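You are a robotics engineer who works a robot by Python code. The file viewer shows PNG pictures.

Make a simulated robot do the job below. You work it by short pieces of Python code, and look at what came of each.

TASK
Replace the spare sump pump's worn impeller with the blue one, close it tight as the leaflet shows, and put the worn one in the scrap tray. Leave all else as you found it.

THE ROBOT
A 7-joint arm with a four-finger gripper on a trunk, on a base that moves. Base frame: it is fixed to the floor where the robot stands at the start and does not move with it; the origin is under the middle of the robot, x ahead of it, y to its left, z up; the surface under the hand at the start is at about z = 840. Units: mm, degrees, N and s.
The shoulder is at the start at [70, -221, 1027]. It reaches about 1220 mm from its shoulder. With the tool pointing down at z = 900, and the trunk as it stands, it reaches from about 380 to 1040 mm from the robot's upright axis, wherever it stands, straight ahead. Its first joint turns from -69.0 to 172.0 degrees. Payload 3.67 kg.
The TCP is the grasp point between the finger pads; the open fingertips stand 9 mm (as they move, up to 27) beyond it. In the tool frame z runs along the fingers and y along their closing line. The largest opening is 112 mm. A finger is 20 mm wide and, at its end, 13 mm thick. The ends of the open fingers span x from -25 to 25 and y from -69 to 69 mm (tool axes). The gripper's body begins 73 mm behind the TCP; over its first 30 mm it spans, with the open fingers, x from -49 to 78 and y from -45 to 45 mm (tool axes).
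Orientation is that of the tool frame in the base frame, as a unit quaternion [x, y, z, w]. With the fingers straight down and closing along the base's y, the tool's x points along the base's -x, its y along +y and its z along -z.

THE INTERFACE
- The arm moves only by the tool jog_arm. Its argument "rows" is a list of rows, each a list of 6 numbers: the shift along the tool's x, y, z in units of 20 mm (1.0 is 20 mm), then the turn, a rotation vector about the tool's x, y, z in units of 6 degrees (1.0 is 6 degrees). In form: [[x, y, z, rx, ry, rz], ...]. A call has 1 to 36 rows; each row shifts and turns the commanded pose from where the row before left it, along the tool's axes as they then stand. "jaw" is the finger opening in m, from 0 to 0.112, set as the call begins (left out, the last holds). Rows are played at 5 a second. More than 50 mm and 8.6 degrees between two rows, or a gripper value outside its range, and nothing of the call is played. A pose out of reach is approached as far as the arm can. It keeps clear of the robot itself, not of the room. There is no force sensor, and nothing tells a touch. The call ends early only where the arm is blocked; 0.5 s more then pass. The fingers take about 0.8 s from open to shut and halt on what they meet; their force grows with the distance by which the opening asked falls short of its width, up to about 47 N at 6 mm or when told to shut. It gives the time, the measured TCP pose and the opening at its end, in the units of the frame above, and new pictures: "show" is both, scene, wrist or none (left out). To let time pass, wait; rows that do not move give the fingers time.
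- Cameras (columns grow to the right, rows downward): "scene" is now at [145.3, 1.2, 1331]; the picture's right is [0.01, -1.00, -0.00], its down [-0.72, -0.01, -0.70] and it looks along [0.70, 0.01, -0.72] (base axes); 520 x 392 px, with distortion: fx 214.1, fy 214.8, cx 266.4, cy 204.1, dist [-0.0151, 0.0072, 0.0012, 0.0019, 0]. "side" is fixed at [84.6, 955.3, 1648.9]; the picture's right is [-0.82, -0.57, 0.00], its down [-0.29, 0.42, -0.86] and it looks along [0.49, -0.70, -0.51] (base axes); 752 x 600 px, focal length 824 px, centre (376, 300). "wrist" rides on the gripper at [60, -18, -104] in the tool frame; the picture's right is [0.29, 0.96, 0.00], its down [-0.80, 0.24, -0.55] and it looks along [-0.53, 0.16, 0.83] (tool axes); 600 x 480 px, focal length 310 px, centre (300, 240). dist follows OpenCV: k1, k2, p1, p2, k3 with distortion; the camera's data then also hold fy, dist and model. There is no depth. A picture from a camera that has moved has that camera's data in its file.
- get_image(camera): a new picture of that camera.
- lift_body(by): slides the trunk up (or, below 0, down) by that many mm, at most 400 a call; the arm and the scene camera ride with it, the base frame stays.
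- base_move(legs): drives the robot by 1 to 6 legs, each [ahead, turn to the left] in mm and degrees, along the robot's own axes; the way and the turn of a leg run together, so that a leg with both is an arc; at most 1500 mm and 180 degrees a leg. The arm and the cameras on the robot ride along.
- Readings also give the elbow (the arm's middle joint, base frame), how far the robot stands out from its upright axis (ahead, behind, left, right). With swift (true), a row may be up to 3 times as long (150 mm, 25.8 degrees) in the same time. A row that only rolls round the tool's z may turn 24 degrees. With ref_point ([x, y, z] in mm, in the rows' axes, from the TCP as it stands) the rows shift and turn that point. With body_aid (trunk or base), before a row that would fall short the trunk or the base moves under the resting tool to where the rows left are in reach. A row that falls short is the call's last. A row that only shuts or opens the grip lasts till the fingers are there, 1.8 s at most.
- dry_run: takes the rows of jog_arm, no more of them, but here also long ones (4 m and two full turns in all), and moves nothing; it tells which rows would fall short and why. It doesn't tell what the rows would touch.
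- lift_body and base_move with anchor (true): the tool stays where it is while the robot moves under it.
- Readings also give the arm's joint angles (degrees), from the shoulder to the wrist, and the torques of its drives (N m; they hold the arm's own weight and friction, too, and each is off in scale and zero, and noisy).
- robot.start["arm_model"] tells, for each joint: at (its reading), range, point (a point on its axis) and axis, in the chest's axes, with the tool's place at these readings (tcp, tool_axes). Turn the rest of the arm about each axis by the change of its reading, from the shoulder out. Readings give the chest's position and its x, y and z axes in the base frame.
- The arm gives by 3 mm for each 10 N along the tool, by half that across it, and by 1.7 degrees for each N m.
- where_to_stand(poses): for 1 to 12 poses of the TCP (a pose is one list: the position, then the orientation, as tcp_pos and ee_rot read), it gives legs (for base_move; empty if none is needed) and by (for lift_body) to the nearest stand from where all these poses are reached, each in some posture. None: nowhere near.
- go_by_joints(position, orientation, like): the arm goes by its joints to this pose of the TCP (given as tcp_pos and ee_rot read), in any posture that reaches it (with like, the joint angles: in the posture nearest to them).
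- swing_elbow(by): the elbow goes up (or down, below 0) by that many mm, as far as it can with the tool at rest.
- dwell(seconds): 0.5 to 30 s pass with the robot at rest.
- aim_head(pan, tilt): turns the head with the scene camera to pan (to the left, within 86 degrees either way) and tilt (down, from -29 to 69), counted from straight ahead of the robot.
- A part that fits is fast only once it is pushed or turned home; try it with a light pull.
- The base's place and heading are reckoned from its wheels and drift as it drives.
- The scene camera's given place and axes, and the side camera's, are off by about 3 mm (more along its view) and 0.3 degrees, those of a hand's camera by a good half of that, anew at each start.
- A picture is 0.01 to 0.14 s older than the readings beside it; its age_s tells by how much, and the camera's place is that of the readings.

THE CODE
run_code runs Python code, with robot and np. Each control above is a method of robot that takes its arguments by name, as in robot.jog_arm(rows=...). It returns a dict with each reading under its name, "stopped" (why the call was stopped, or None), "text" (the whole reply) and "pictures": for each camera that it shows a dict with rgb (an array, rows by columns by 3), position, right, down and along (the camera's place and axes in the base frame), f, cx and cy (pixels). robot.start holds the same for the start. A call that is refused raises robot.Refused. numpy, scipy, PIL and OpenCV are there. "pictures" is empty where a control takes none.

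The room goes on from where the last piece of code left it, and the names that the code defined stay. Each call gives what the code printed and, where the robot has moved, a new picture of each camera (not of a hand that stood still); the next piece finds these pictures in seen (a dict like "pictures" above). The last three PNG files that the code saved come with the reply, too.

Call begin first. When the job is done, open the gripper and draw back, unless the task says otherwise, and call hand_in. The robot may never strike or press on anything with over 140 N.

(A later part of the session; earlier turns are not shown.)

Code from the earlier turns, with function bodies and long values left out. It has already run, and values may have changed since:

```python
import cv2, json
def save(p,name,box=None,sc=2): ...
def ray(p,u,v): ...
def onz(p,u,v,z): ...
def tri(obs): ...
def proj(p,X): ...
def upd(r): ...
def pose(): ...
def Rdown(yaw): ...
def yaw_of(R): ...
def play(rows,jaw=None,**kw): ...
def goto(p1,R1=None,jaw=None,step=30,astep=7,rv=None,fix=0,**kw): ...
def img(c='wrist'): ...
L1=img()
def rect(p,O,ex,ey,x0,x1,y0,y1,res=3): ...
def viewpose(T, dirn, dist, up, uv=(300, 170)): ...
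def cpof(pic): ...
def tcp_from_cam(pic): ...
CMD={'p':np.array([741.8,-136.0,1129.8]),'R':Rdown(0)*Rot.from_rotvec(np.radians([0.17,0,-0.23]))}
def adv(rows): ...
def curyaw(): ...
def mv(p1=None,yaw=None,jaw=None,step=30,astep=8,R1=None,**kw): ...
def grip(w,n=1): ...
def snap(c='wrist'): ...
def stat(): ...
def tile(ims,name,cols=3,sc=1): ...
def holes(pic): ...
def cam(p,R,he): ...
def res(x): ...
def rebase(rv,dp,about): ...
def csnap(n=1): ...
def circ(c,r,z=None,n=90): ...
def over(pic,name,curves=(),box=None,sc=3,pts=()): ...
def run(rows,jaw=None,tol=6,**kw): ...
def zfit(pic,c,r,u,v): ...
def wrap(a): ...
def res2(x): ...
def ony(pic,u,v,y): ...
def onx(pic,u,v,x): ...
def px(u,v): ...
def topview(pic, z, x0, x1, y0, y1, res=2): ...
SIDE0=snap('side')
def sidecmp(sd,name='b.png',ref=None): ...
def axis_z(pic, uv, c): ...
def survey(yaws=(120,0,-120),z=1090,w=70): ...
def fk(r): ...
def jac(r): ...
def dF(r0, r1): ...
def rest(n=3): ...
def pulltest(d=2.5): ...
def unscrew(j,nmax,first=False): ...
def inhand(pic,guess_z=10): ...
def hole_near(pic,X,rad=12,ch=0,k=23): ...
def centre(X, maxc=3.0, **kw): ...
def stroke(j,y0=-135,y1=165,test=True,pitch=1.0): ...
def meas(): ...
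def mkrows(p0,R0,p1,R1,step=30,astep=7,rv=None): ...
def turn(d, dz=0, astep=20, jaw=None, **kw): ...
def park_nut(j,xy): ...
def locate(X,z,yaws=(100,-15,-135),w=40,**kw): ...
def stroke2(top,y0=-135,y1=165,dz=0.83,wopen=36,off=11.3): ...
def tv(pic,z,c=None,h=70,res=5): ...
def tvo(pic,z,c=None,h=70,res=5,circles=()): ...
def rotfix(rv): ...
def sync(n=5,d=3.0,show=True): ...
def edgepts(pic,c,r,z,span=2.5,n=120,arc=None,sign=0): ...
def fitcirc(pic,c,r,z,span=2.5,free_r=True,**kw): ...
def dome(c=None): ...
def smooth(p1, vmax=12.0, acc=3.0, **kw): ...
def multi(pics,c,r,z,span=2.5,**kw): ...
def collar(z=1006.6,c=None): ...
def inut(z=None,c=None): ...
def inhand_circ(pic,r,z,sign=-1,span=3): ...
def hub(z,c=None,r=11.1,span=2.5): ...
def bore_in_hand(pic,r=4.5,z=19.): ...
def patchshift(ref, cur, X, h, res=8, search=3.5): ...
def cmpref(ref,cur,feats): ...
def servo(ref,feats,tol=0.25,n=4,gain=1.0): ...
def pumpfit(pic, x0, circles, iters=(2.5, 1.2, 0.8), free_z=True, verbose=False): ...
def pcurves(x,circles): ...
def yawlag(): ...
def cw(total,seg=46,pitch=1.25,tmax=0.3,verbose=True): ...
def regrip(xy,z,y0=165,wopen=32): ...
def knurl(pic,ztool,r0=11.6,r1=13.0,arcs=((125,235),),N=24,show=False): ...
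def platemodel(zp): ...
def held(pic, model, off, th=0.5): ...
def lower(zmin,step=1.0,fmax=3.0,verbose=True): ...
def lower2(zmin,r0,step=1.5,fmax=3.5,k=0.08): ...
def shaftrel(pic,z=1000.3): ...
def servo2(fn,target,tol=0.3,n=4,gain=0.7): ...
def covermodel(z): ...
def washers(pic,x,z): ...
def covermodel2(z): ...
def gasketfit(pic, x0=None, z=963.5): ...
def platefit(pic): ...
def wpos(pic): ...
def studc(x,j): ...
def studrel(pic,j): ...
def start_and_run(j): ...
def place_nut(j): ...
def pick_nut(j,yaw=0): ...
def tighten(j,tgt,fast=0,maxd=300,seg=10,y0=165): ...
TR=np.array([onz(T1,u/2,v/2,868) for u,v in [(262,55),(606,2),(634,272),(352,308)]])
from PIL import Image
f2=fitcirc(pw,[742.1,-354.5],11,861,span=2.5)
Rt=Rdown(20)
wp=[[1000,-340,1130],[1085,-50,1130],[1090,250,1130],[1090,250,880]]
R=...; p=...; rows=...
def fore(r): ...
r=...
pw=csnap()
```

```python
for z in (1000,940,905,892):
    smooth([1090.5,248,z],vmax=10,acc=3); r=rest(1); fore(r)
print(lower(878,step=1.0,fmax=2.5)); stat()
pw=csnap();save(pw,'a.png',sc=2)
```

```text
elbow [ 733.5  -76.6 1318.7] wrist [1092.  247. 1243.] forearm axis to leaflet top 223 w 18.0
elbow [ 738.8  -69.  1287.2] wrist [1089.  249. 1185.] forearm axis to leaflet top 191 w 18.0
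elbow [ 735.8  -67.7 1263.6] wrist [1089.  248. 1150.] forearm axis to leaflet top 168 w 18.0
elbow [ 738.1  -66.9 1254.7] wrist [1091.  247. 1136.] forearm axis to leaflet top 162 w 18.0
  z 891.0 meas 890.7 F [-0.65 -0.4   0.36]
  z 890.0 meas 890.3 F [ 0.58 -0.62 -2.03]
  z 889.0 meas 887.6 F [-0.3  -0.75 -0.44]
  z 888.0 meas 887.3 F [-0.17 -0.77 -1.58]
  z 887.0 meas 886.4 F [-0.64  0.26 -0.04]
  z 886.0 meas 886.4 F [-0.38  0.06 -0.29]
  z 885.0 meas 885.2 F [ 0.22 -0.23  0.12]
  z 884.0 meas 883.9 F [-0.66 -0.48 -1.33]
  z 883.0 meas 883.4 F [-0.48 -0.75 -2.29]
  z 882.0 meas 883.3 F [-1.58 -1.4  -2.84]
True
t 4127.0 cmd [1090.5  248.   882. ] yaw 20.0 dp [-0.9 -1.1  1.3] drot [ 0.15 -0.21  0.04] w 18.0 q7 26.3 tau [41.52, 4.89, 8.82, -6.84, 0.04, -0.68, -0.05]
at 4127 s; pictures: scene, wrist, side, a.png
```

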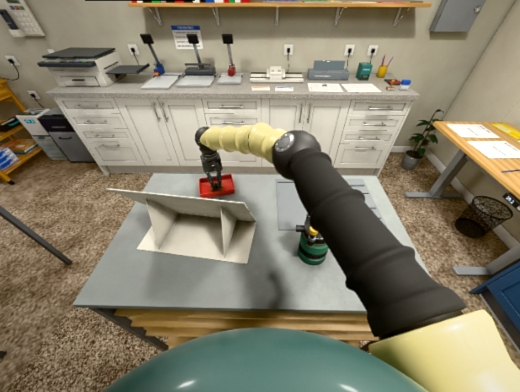

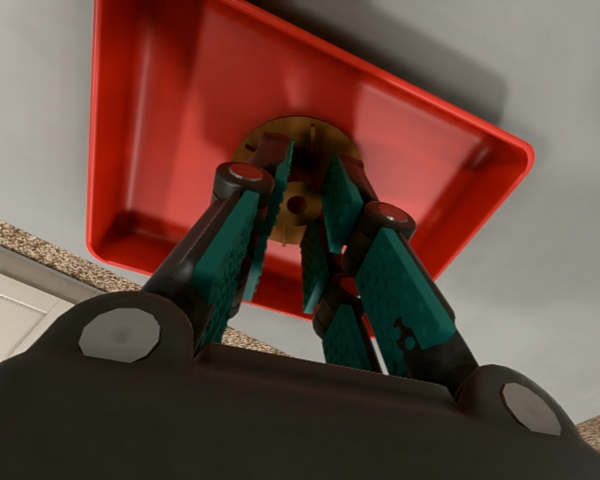

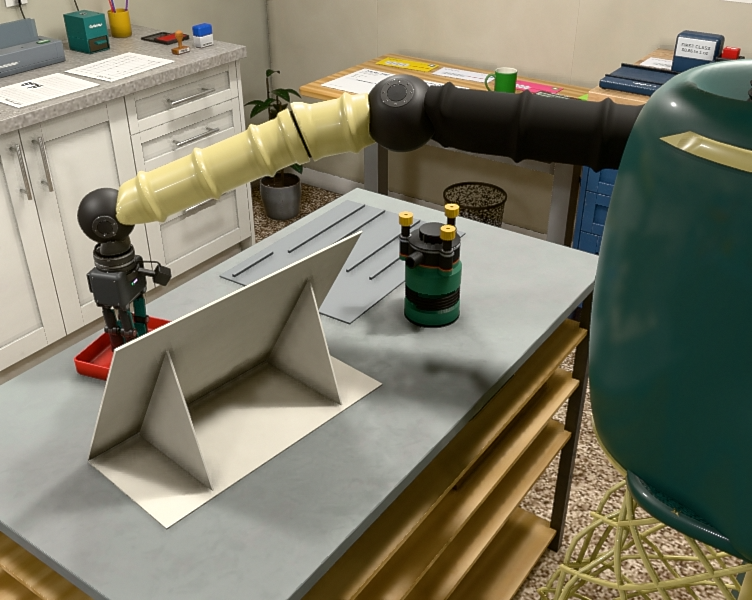

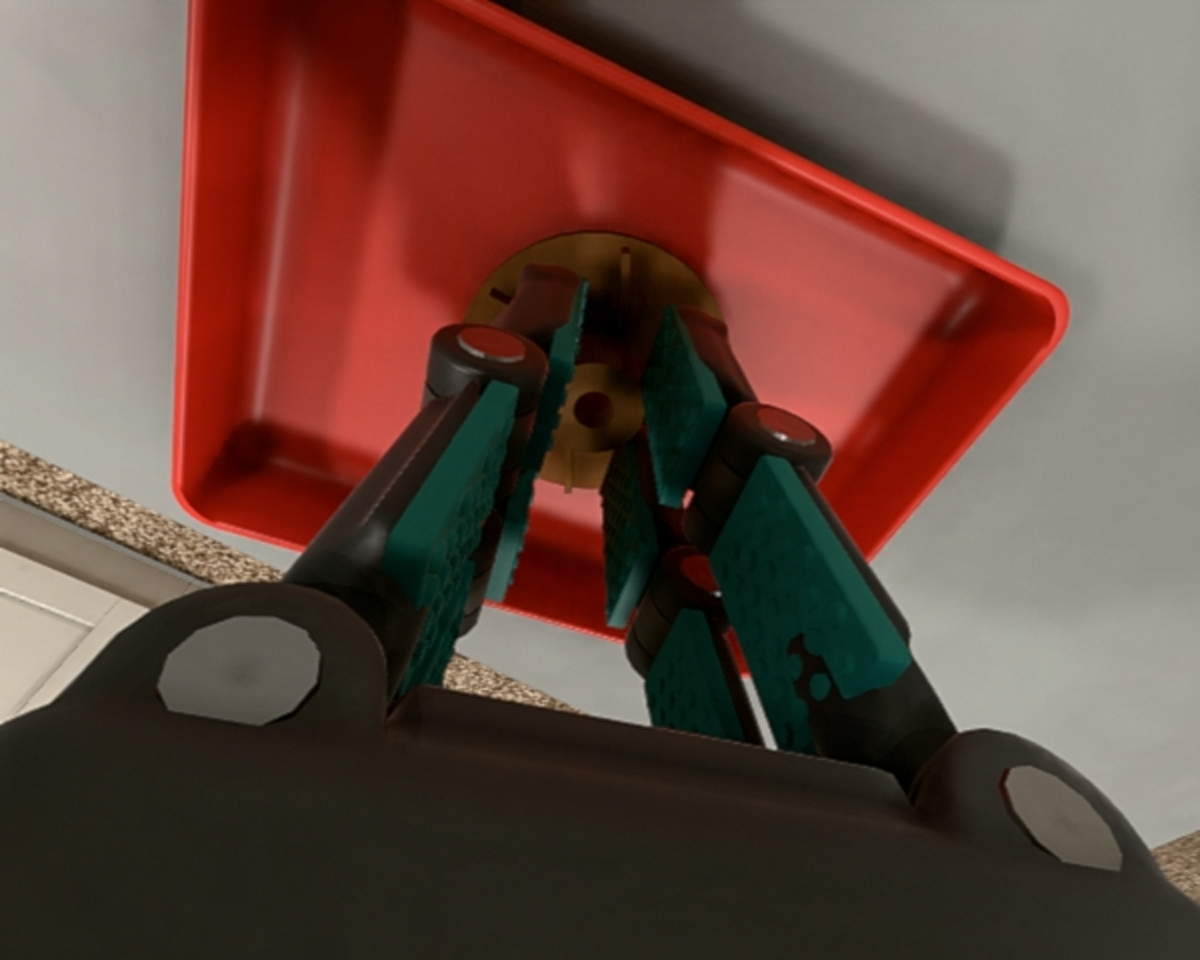

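```python
r0=rest(3); mv(CMD['p']-[0,0,1.5]); r=rest(3); F=dF(r0,r); print(F[:3].round(1))
if F[2]>-2:
    print(lower(877,step=1.0,fmax=3))
mv(CMD['p']+[0,0,1.0])
grip(24,2);grip(40,2);stat()
smooth(CMD['p']+[0,0,40],vmax=6,acc=2)
smooth([1090.5,248,1000],vmax=12,acc=3,jaw=80)
rest(2);stat()
pT1=csnap();save(pT1,'a.png',sc=2)
```

```text
[ 0.4  0.2 -2.2]
t 4131.4 cmd [1090.5  248.   881.5] yaw 20.0 dp [-0.9 -0.6 -1.1] drot [-0.04  0.23  0.15] w 39.5 q7 26.2 tau [43.14, 4.39, 10.02, -7.46, 0.14, -0.3, 0.0]
t 4136.4 cmd [1090.5  248.  1000. ] yaw 20.0 dp [-1.1 -0.9 -1.3] drot [-0.04  0.23  0.15] w 79.7 q7 26.9 tau [43.61, 8.78, 10.53, -8.87, 0.2, -0.24, -0.13]
at 4136 s; pictures: scene, wrist, side, a.png
```

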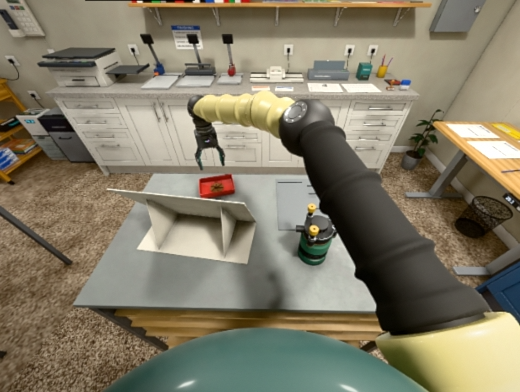

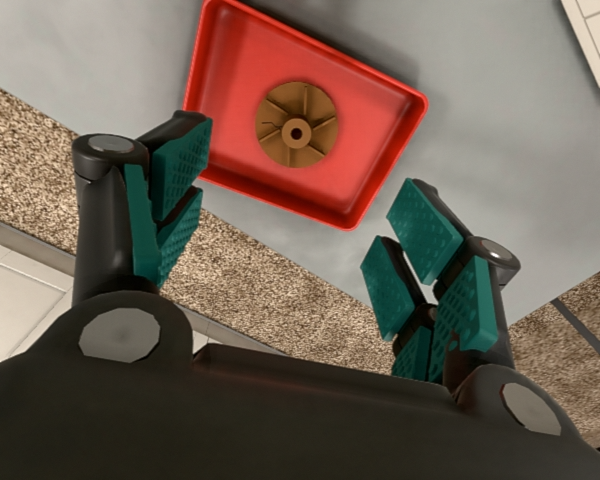

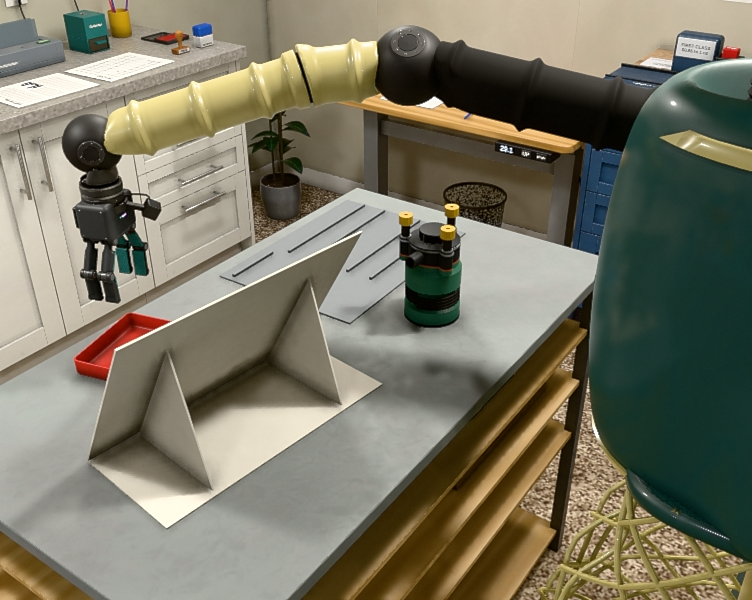

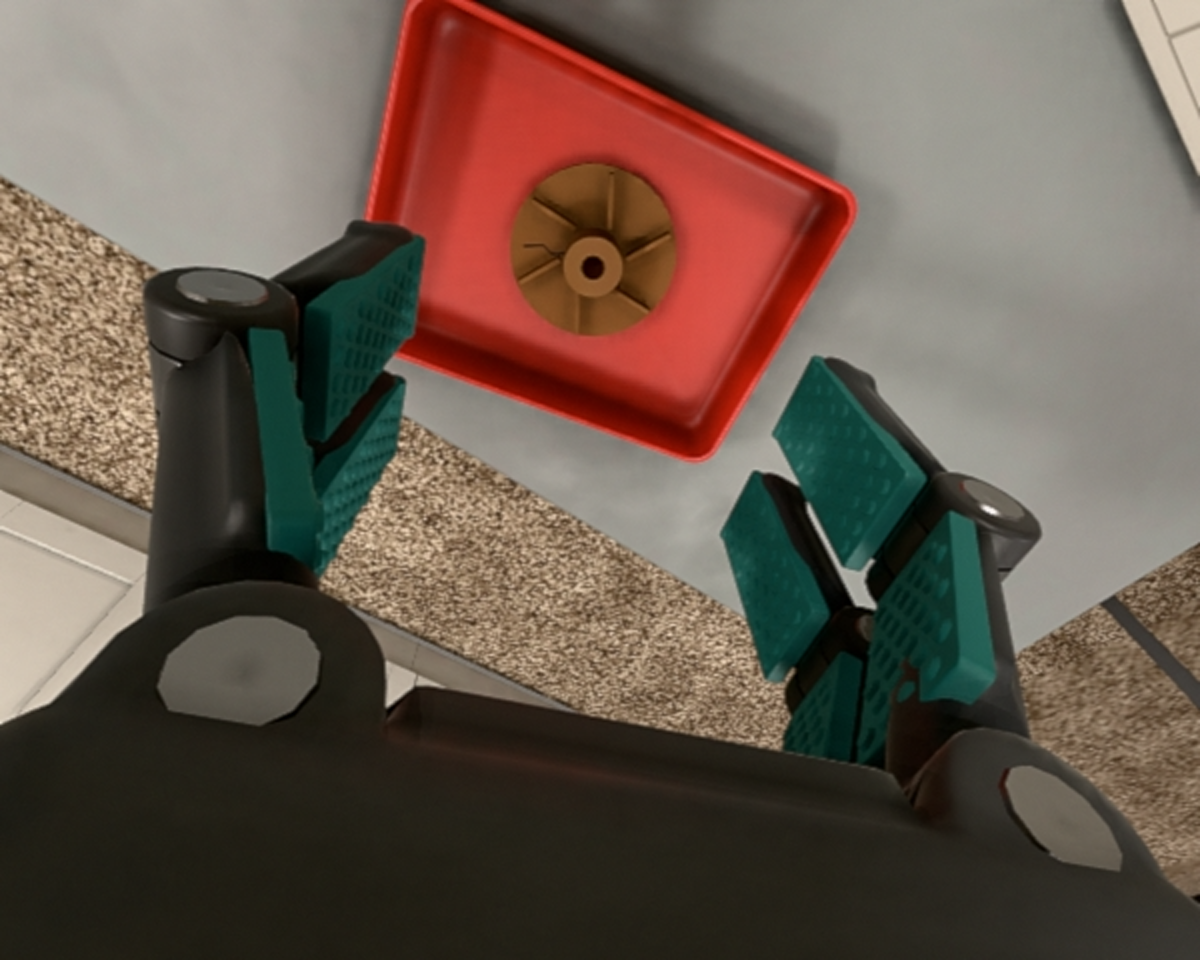

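```python
smooth([1090,248,1150],vmax=16,acc=4)
smooth([1060,-100,1180],vmax=20,acc=4)
rest(1);stat()
c=[]
for k,v in list(globals().items()):
    if isinstance(v,dict) and 'rgb' in v and 'along' in v:
        a=np.array(v['along']);p=np.array(v['position'])
        if a[0]<-0.3 and p[0]>850: c.append(k);print(k,p.round(),a.round(2))
import glob;print(glob.glob('*.png'))
sidecmp(snap('side'))
```

```text
t 4144.5 cmd [1060. -100. 1180.] yaw 20.0 dp [-1.2 -1.4  0.5] drot [0.07 0.25 0.15] w 79.7 q7 20.9 tau [39.4, -2.52, 15.78, -8.69, 0.22, -0.32, -0.03]
L1 [1042.  221. 1300.] [-0.56 -0.07 -0.83]
T1 [1143.  190. 1206.] [-0.55 -0.07 -0.83]
['a.png', 'c.png', 's.png', 'w.png', 'b.png']
at 4145 s; pictures: scene, wrist, side, b.png
```

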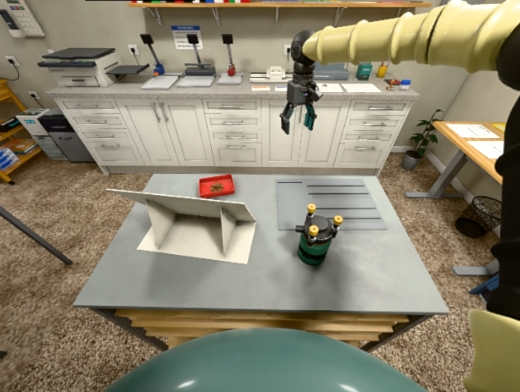

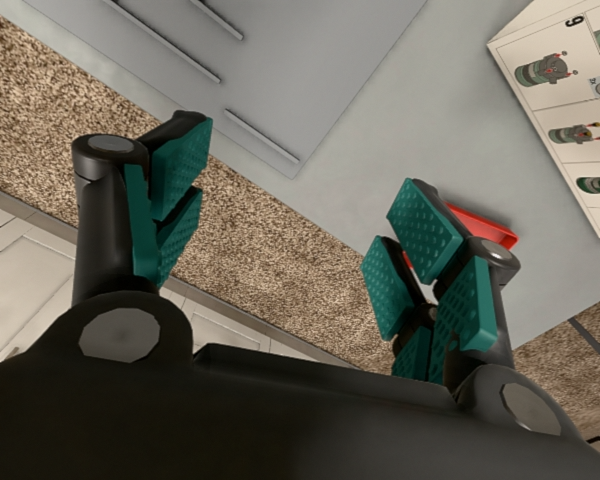

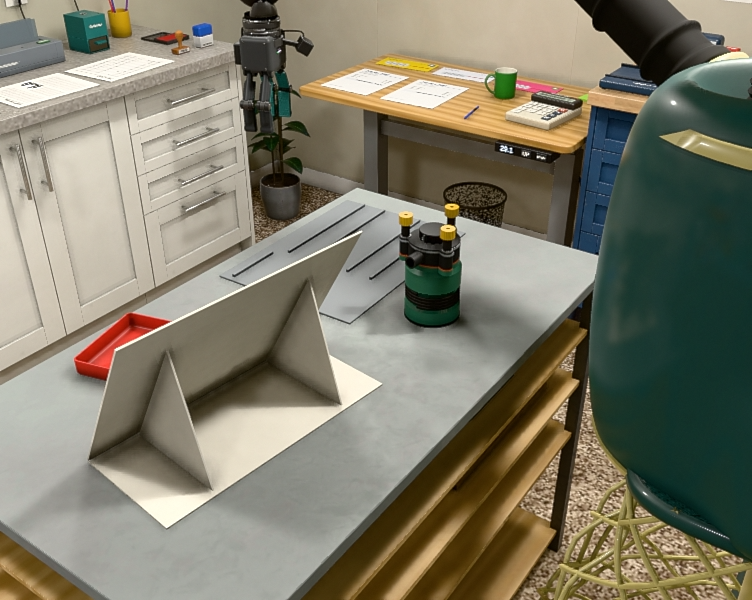

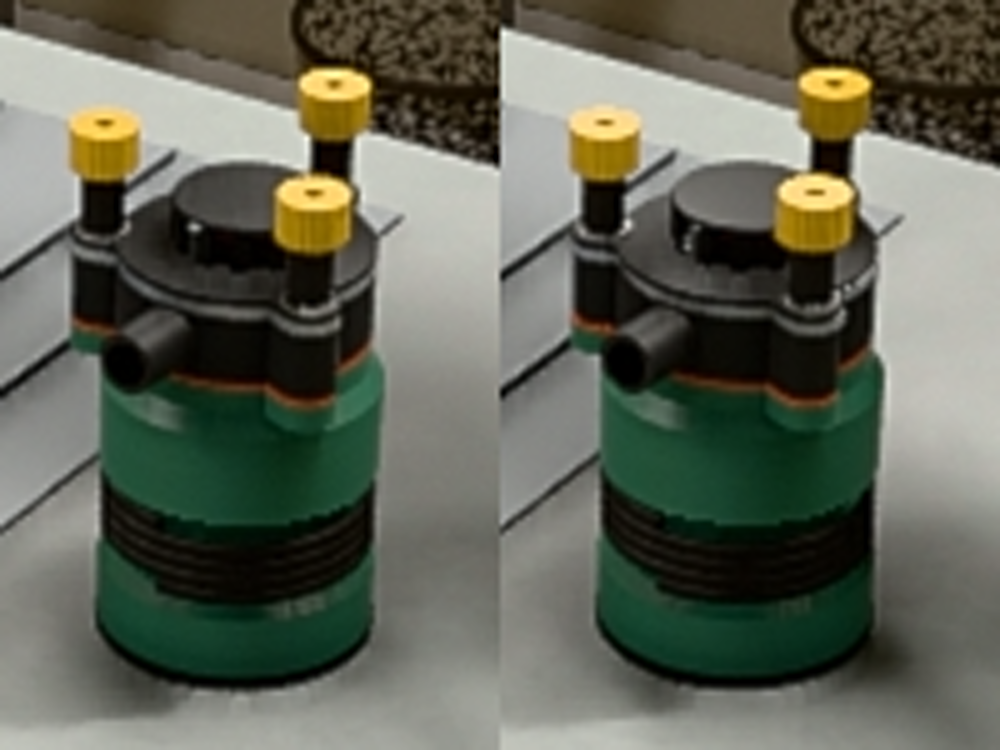

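```python
cs=np.array([[731,66,1106],[787,478,1106],[934,471,845],[884,50,845]],float)
src=proj(L1,cs).astype(np.float32)
Hm=cv2.getPerspectiveTransform(src,np.float32([[20,20],[1420,20],[1420,1020],[20,1020]]))
Image.fromarray(cv2.warpPerspective(L1['rgb'],Hm,(1440,1040),flags=cv2.INTER_CUBIC)).save('a.png')
sd=snap('side')
tile([SIDE0['rgb'][150:600,0:640],sd['rgb'][150:600,0:640]],'b.png',2,sc=1.4)
```

```text
at 4145 s; pictures: a.png, b.png
```

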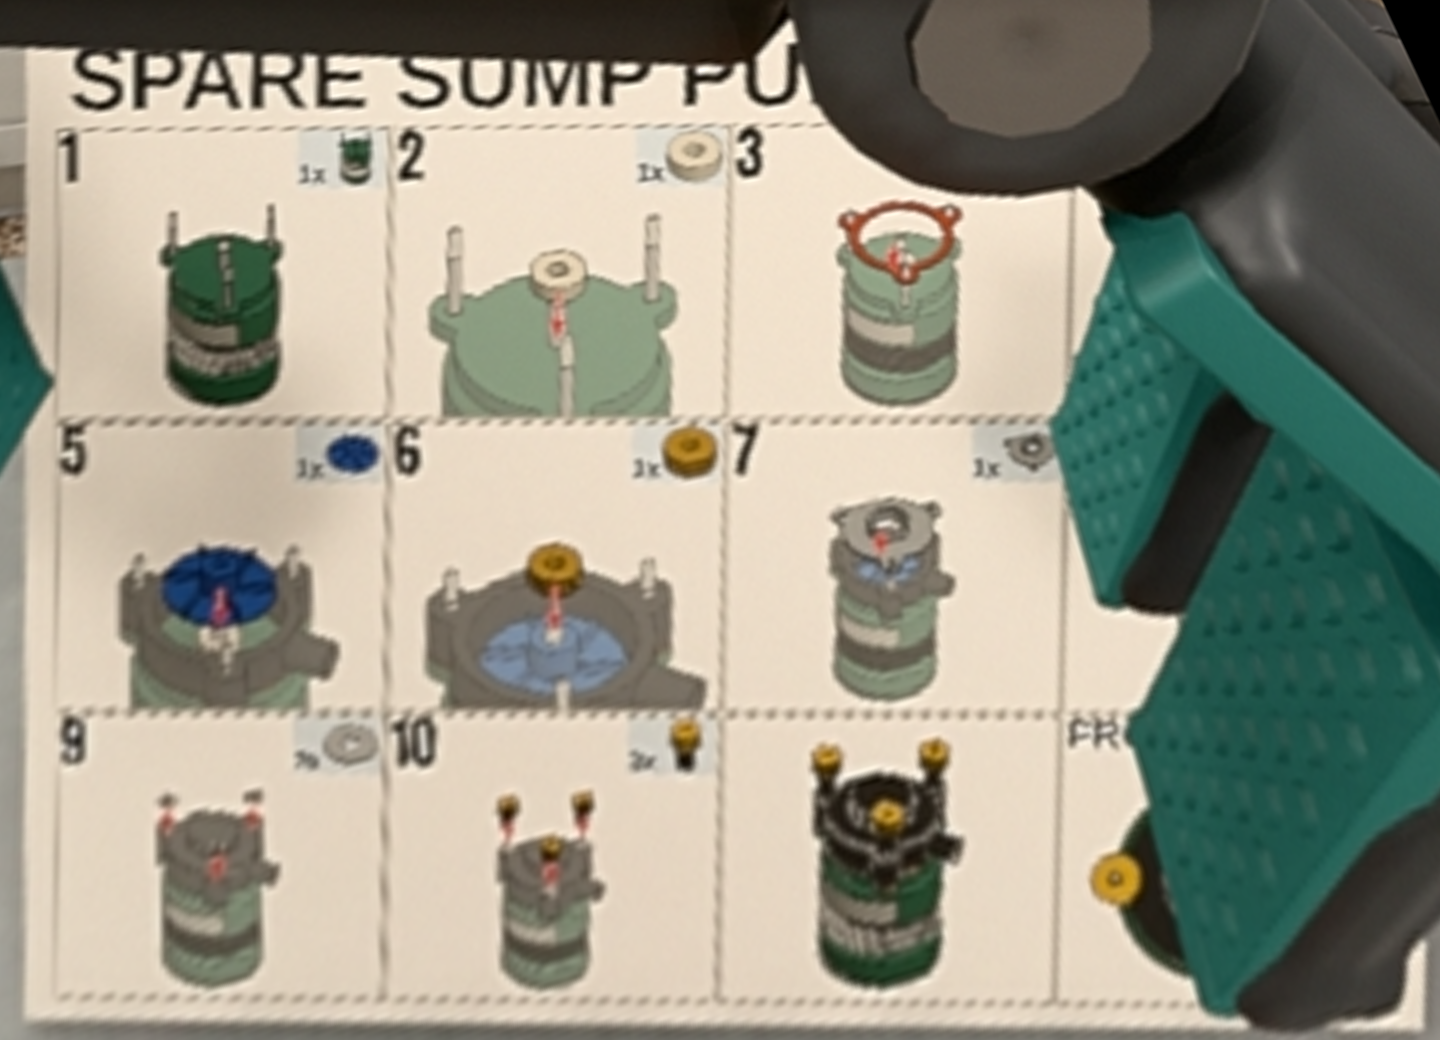

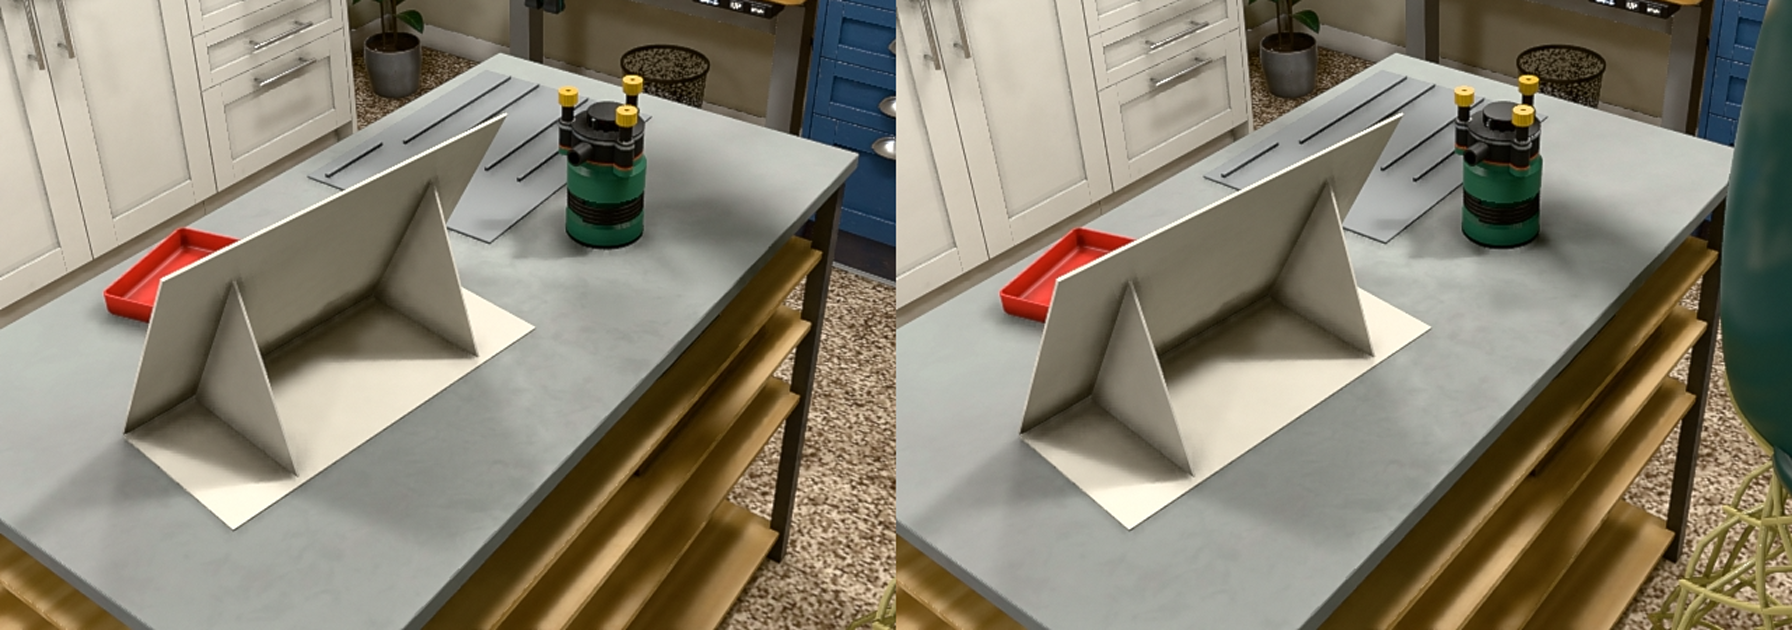

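```python
smooth([900,-350,1200],vmax=20,acc=4,jaw=100)
r=robot.base_move(legs=[[-170,0]]);upd(r);CMD['p'],CMD['R']=pose();print(r['text'])
robot.dwell(seconds=3)
pc=snap('scene');save(pc,'a.png',box=(100,130,420,290),sc=4)
```

```text
clock: 4151.6
tcp_pos: [728.0, -350.2, 1199.6]
ee_rot: [-0.175, 0.985, 0.001, -0.002]
gripper_width: 99.8
joint angles: [138.3, 52.2, 47.6, 102.1, -63.6, -83.4, 17.5]
joint torques: [29.55, -21.19, 18.0, -6.48, 0.31, -0.53, -0.12]
elbow: [316.8, -617.3, 1462.7]
trunk travel left (down, up): [-674.0, 166.0]
robot x, y, heading: [1.1, 0.5, -0.1]
stands out: [787.0, 280.0, 300.0, 715.0]
chest position: [14.3, -0.1, 1228.9]
chest axes: [[0.9999, -0.0023, -0.0113], [0.0023, 1.0, 0.001], [0.0113, -0.001, 0.9999]]
head pan, tilt: [0.8, 45.3]
at 4155 s; pictures: scene, wrist, side, a.png
```

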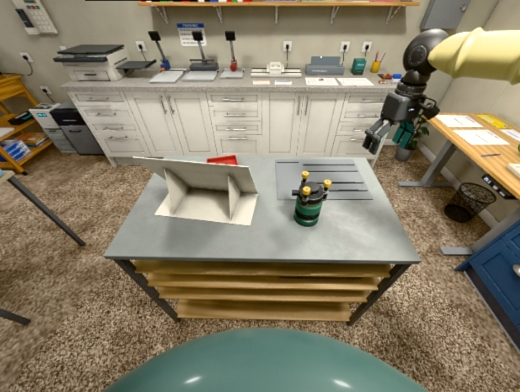

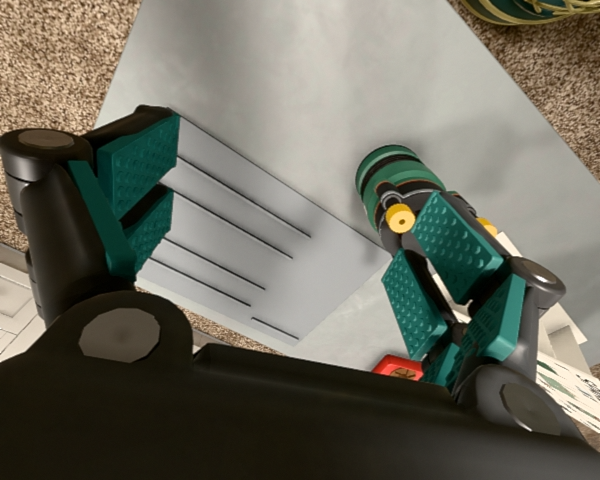

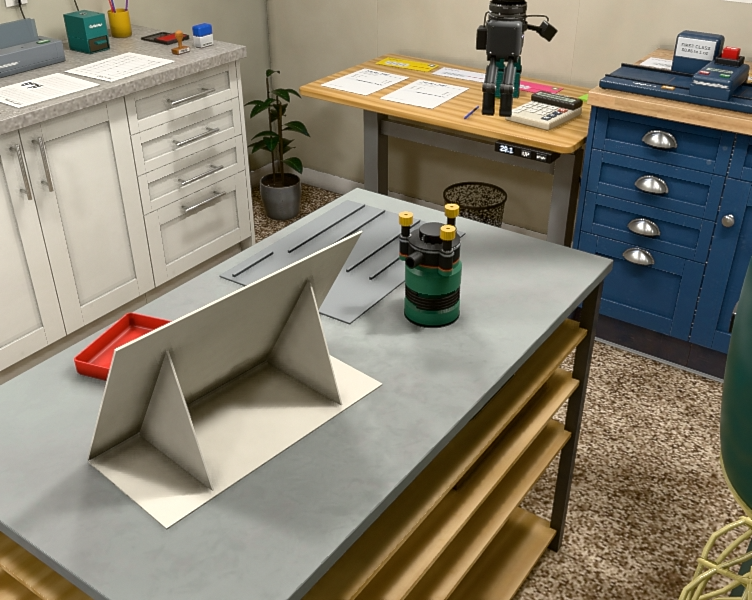

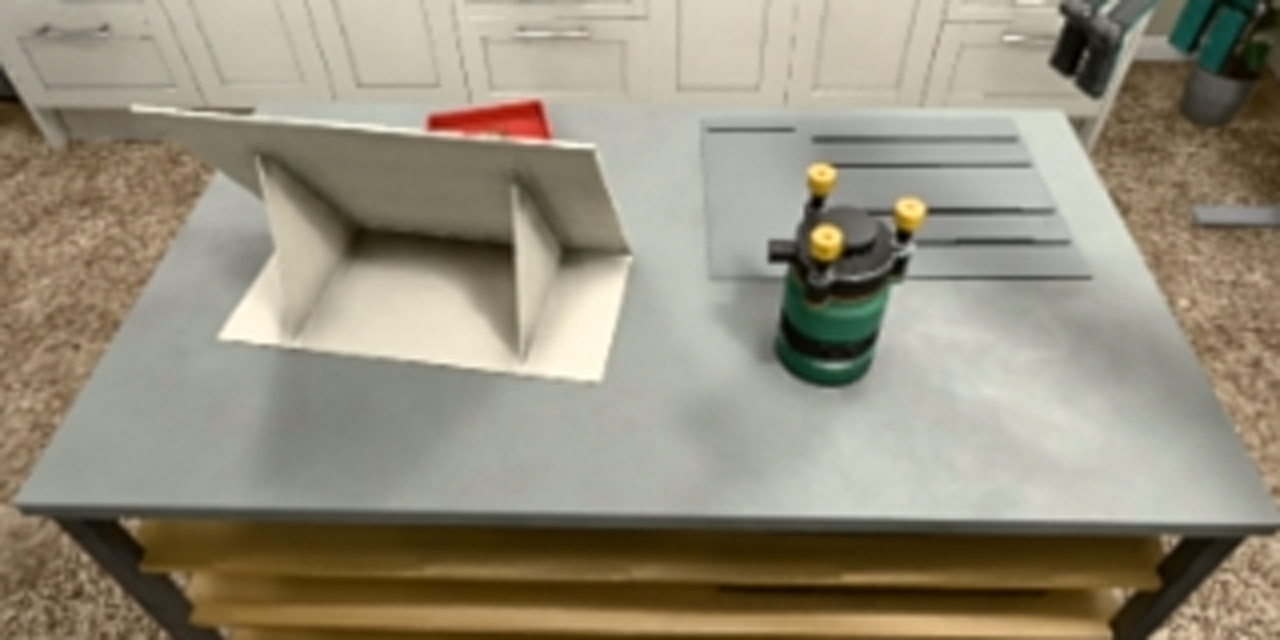

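Request:
hand_in()

```text
Handed in.
```

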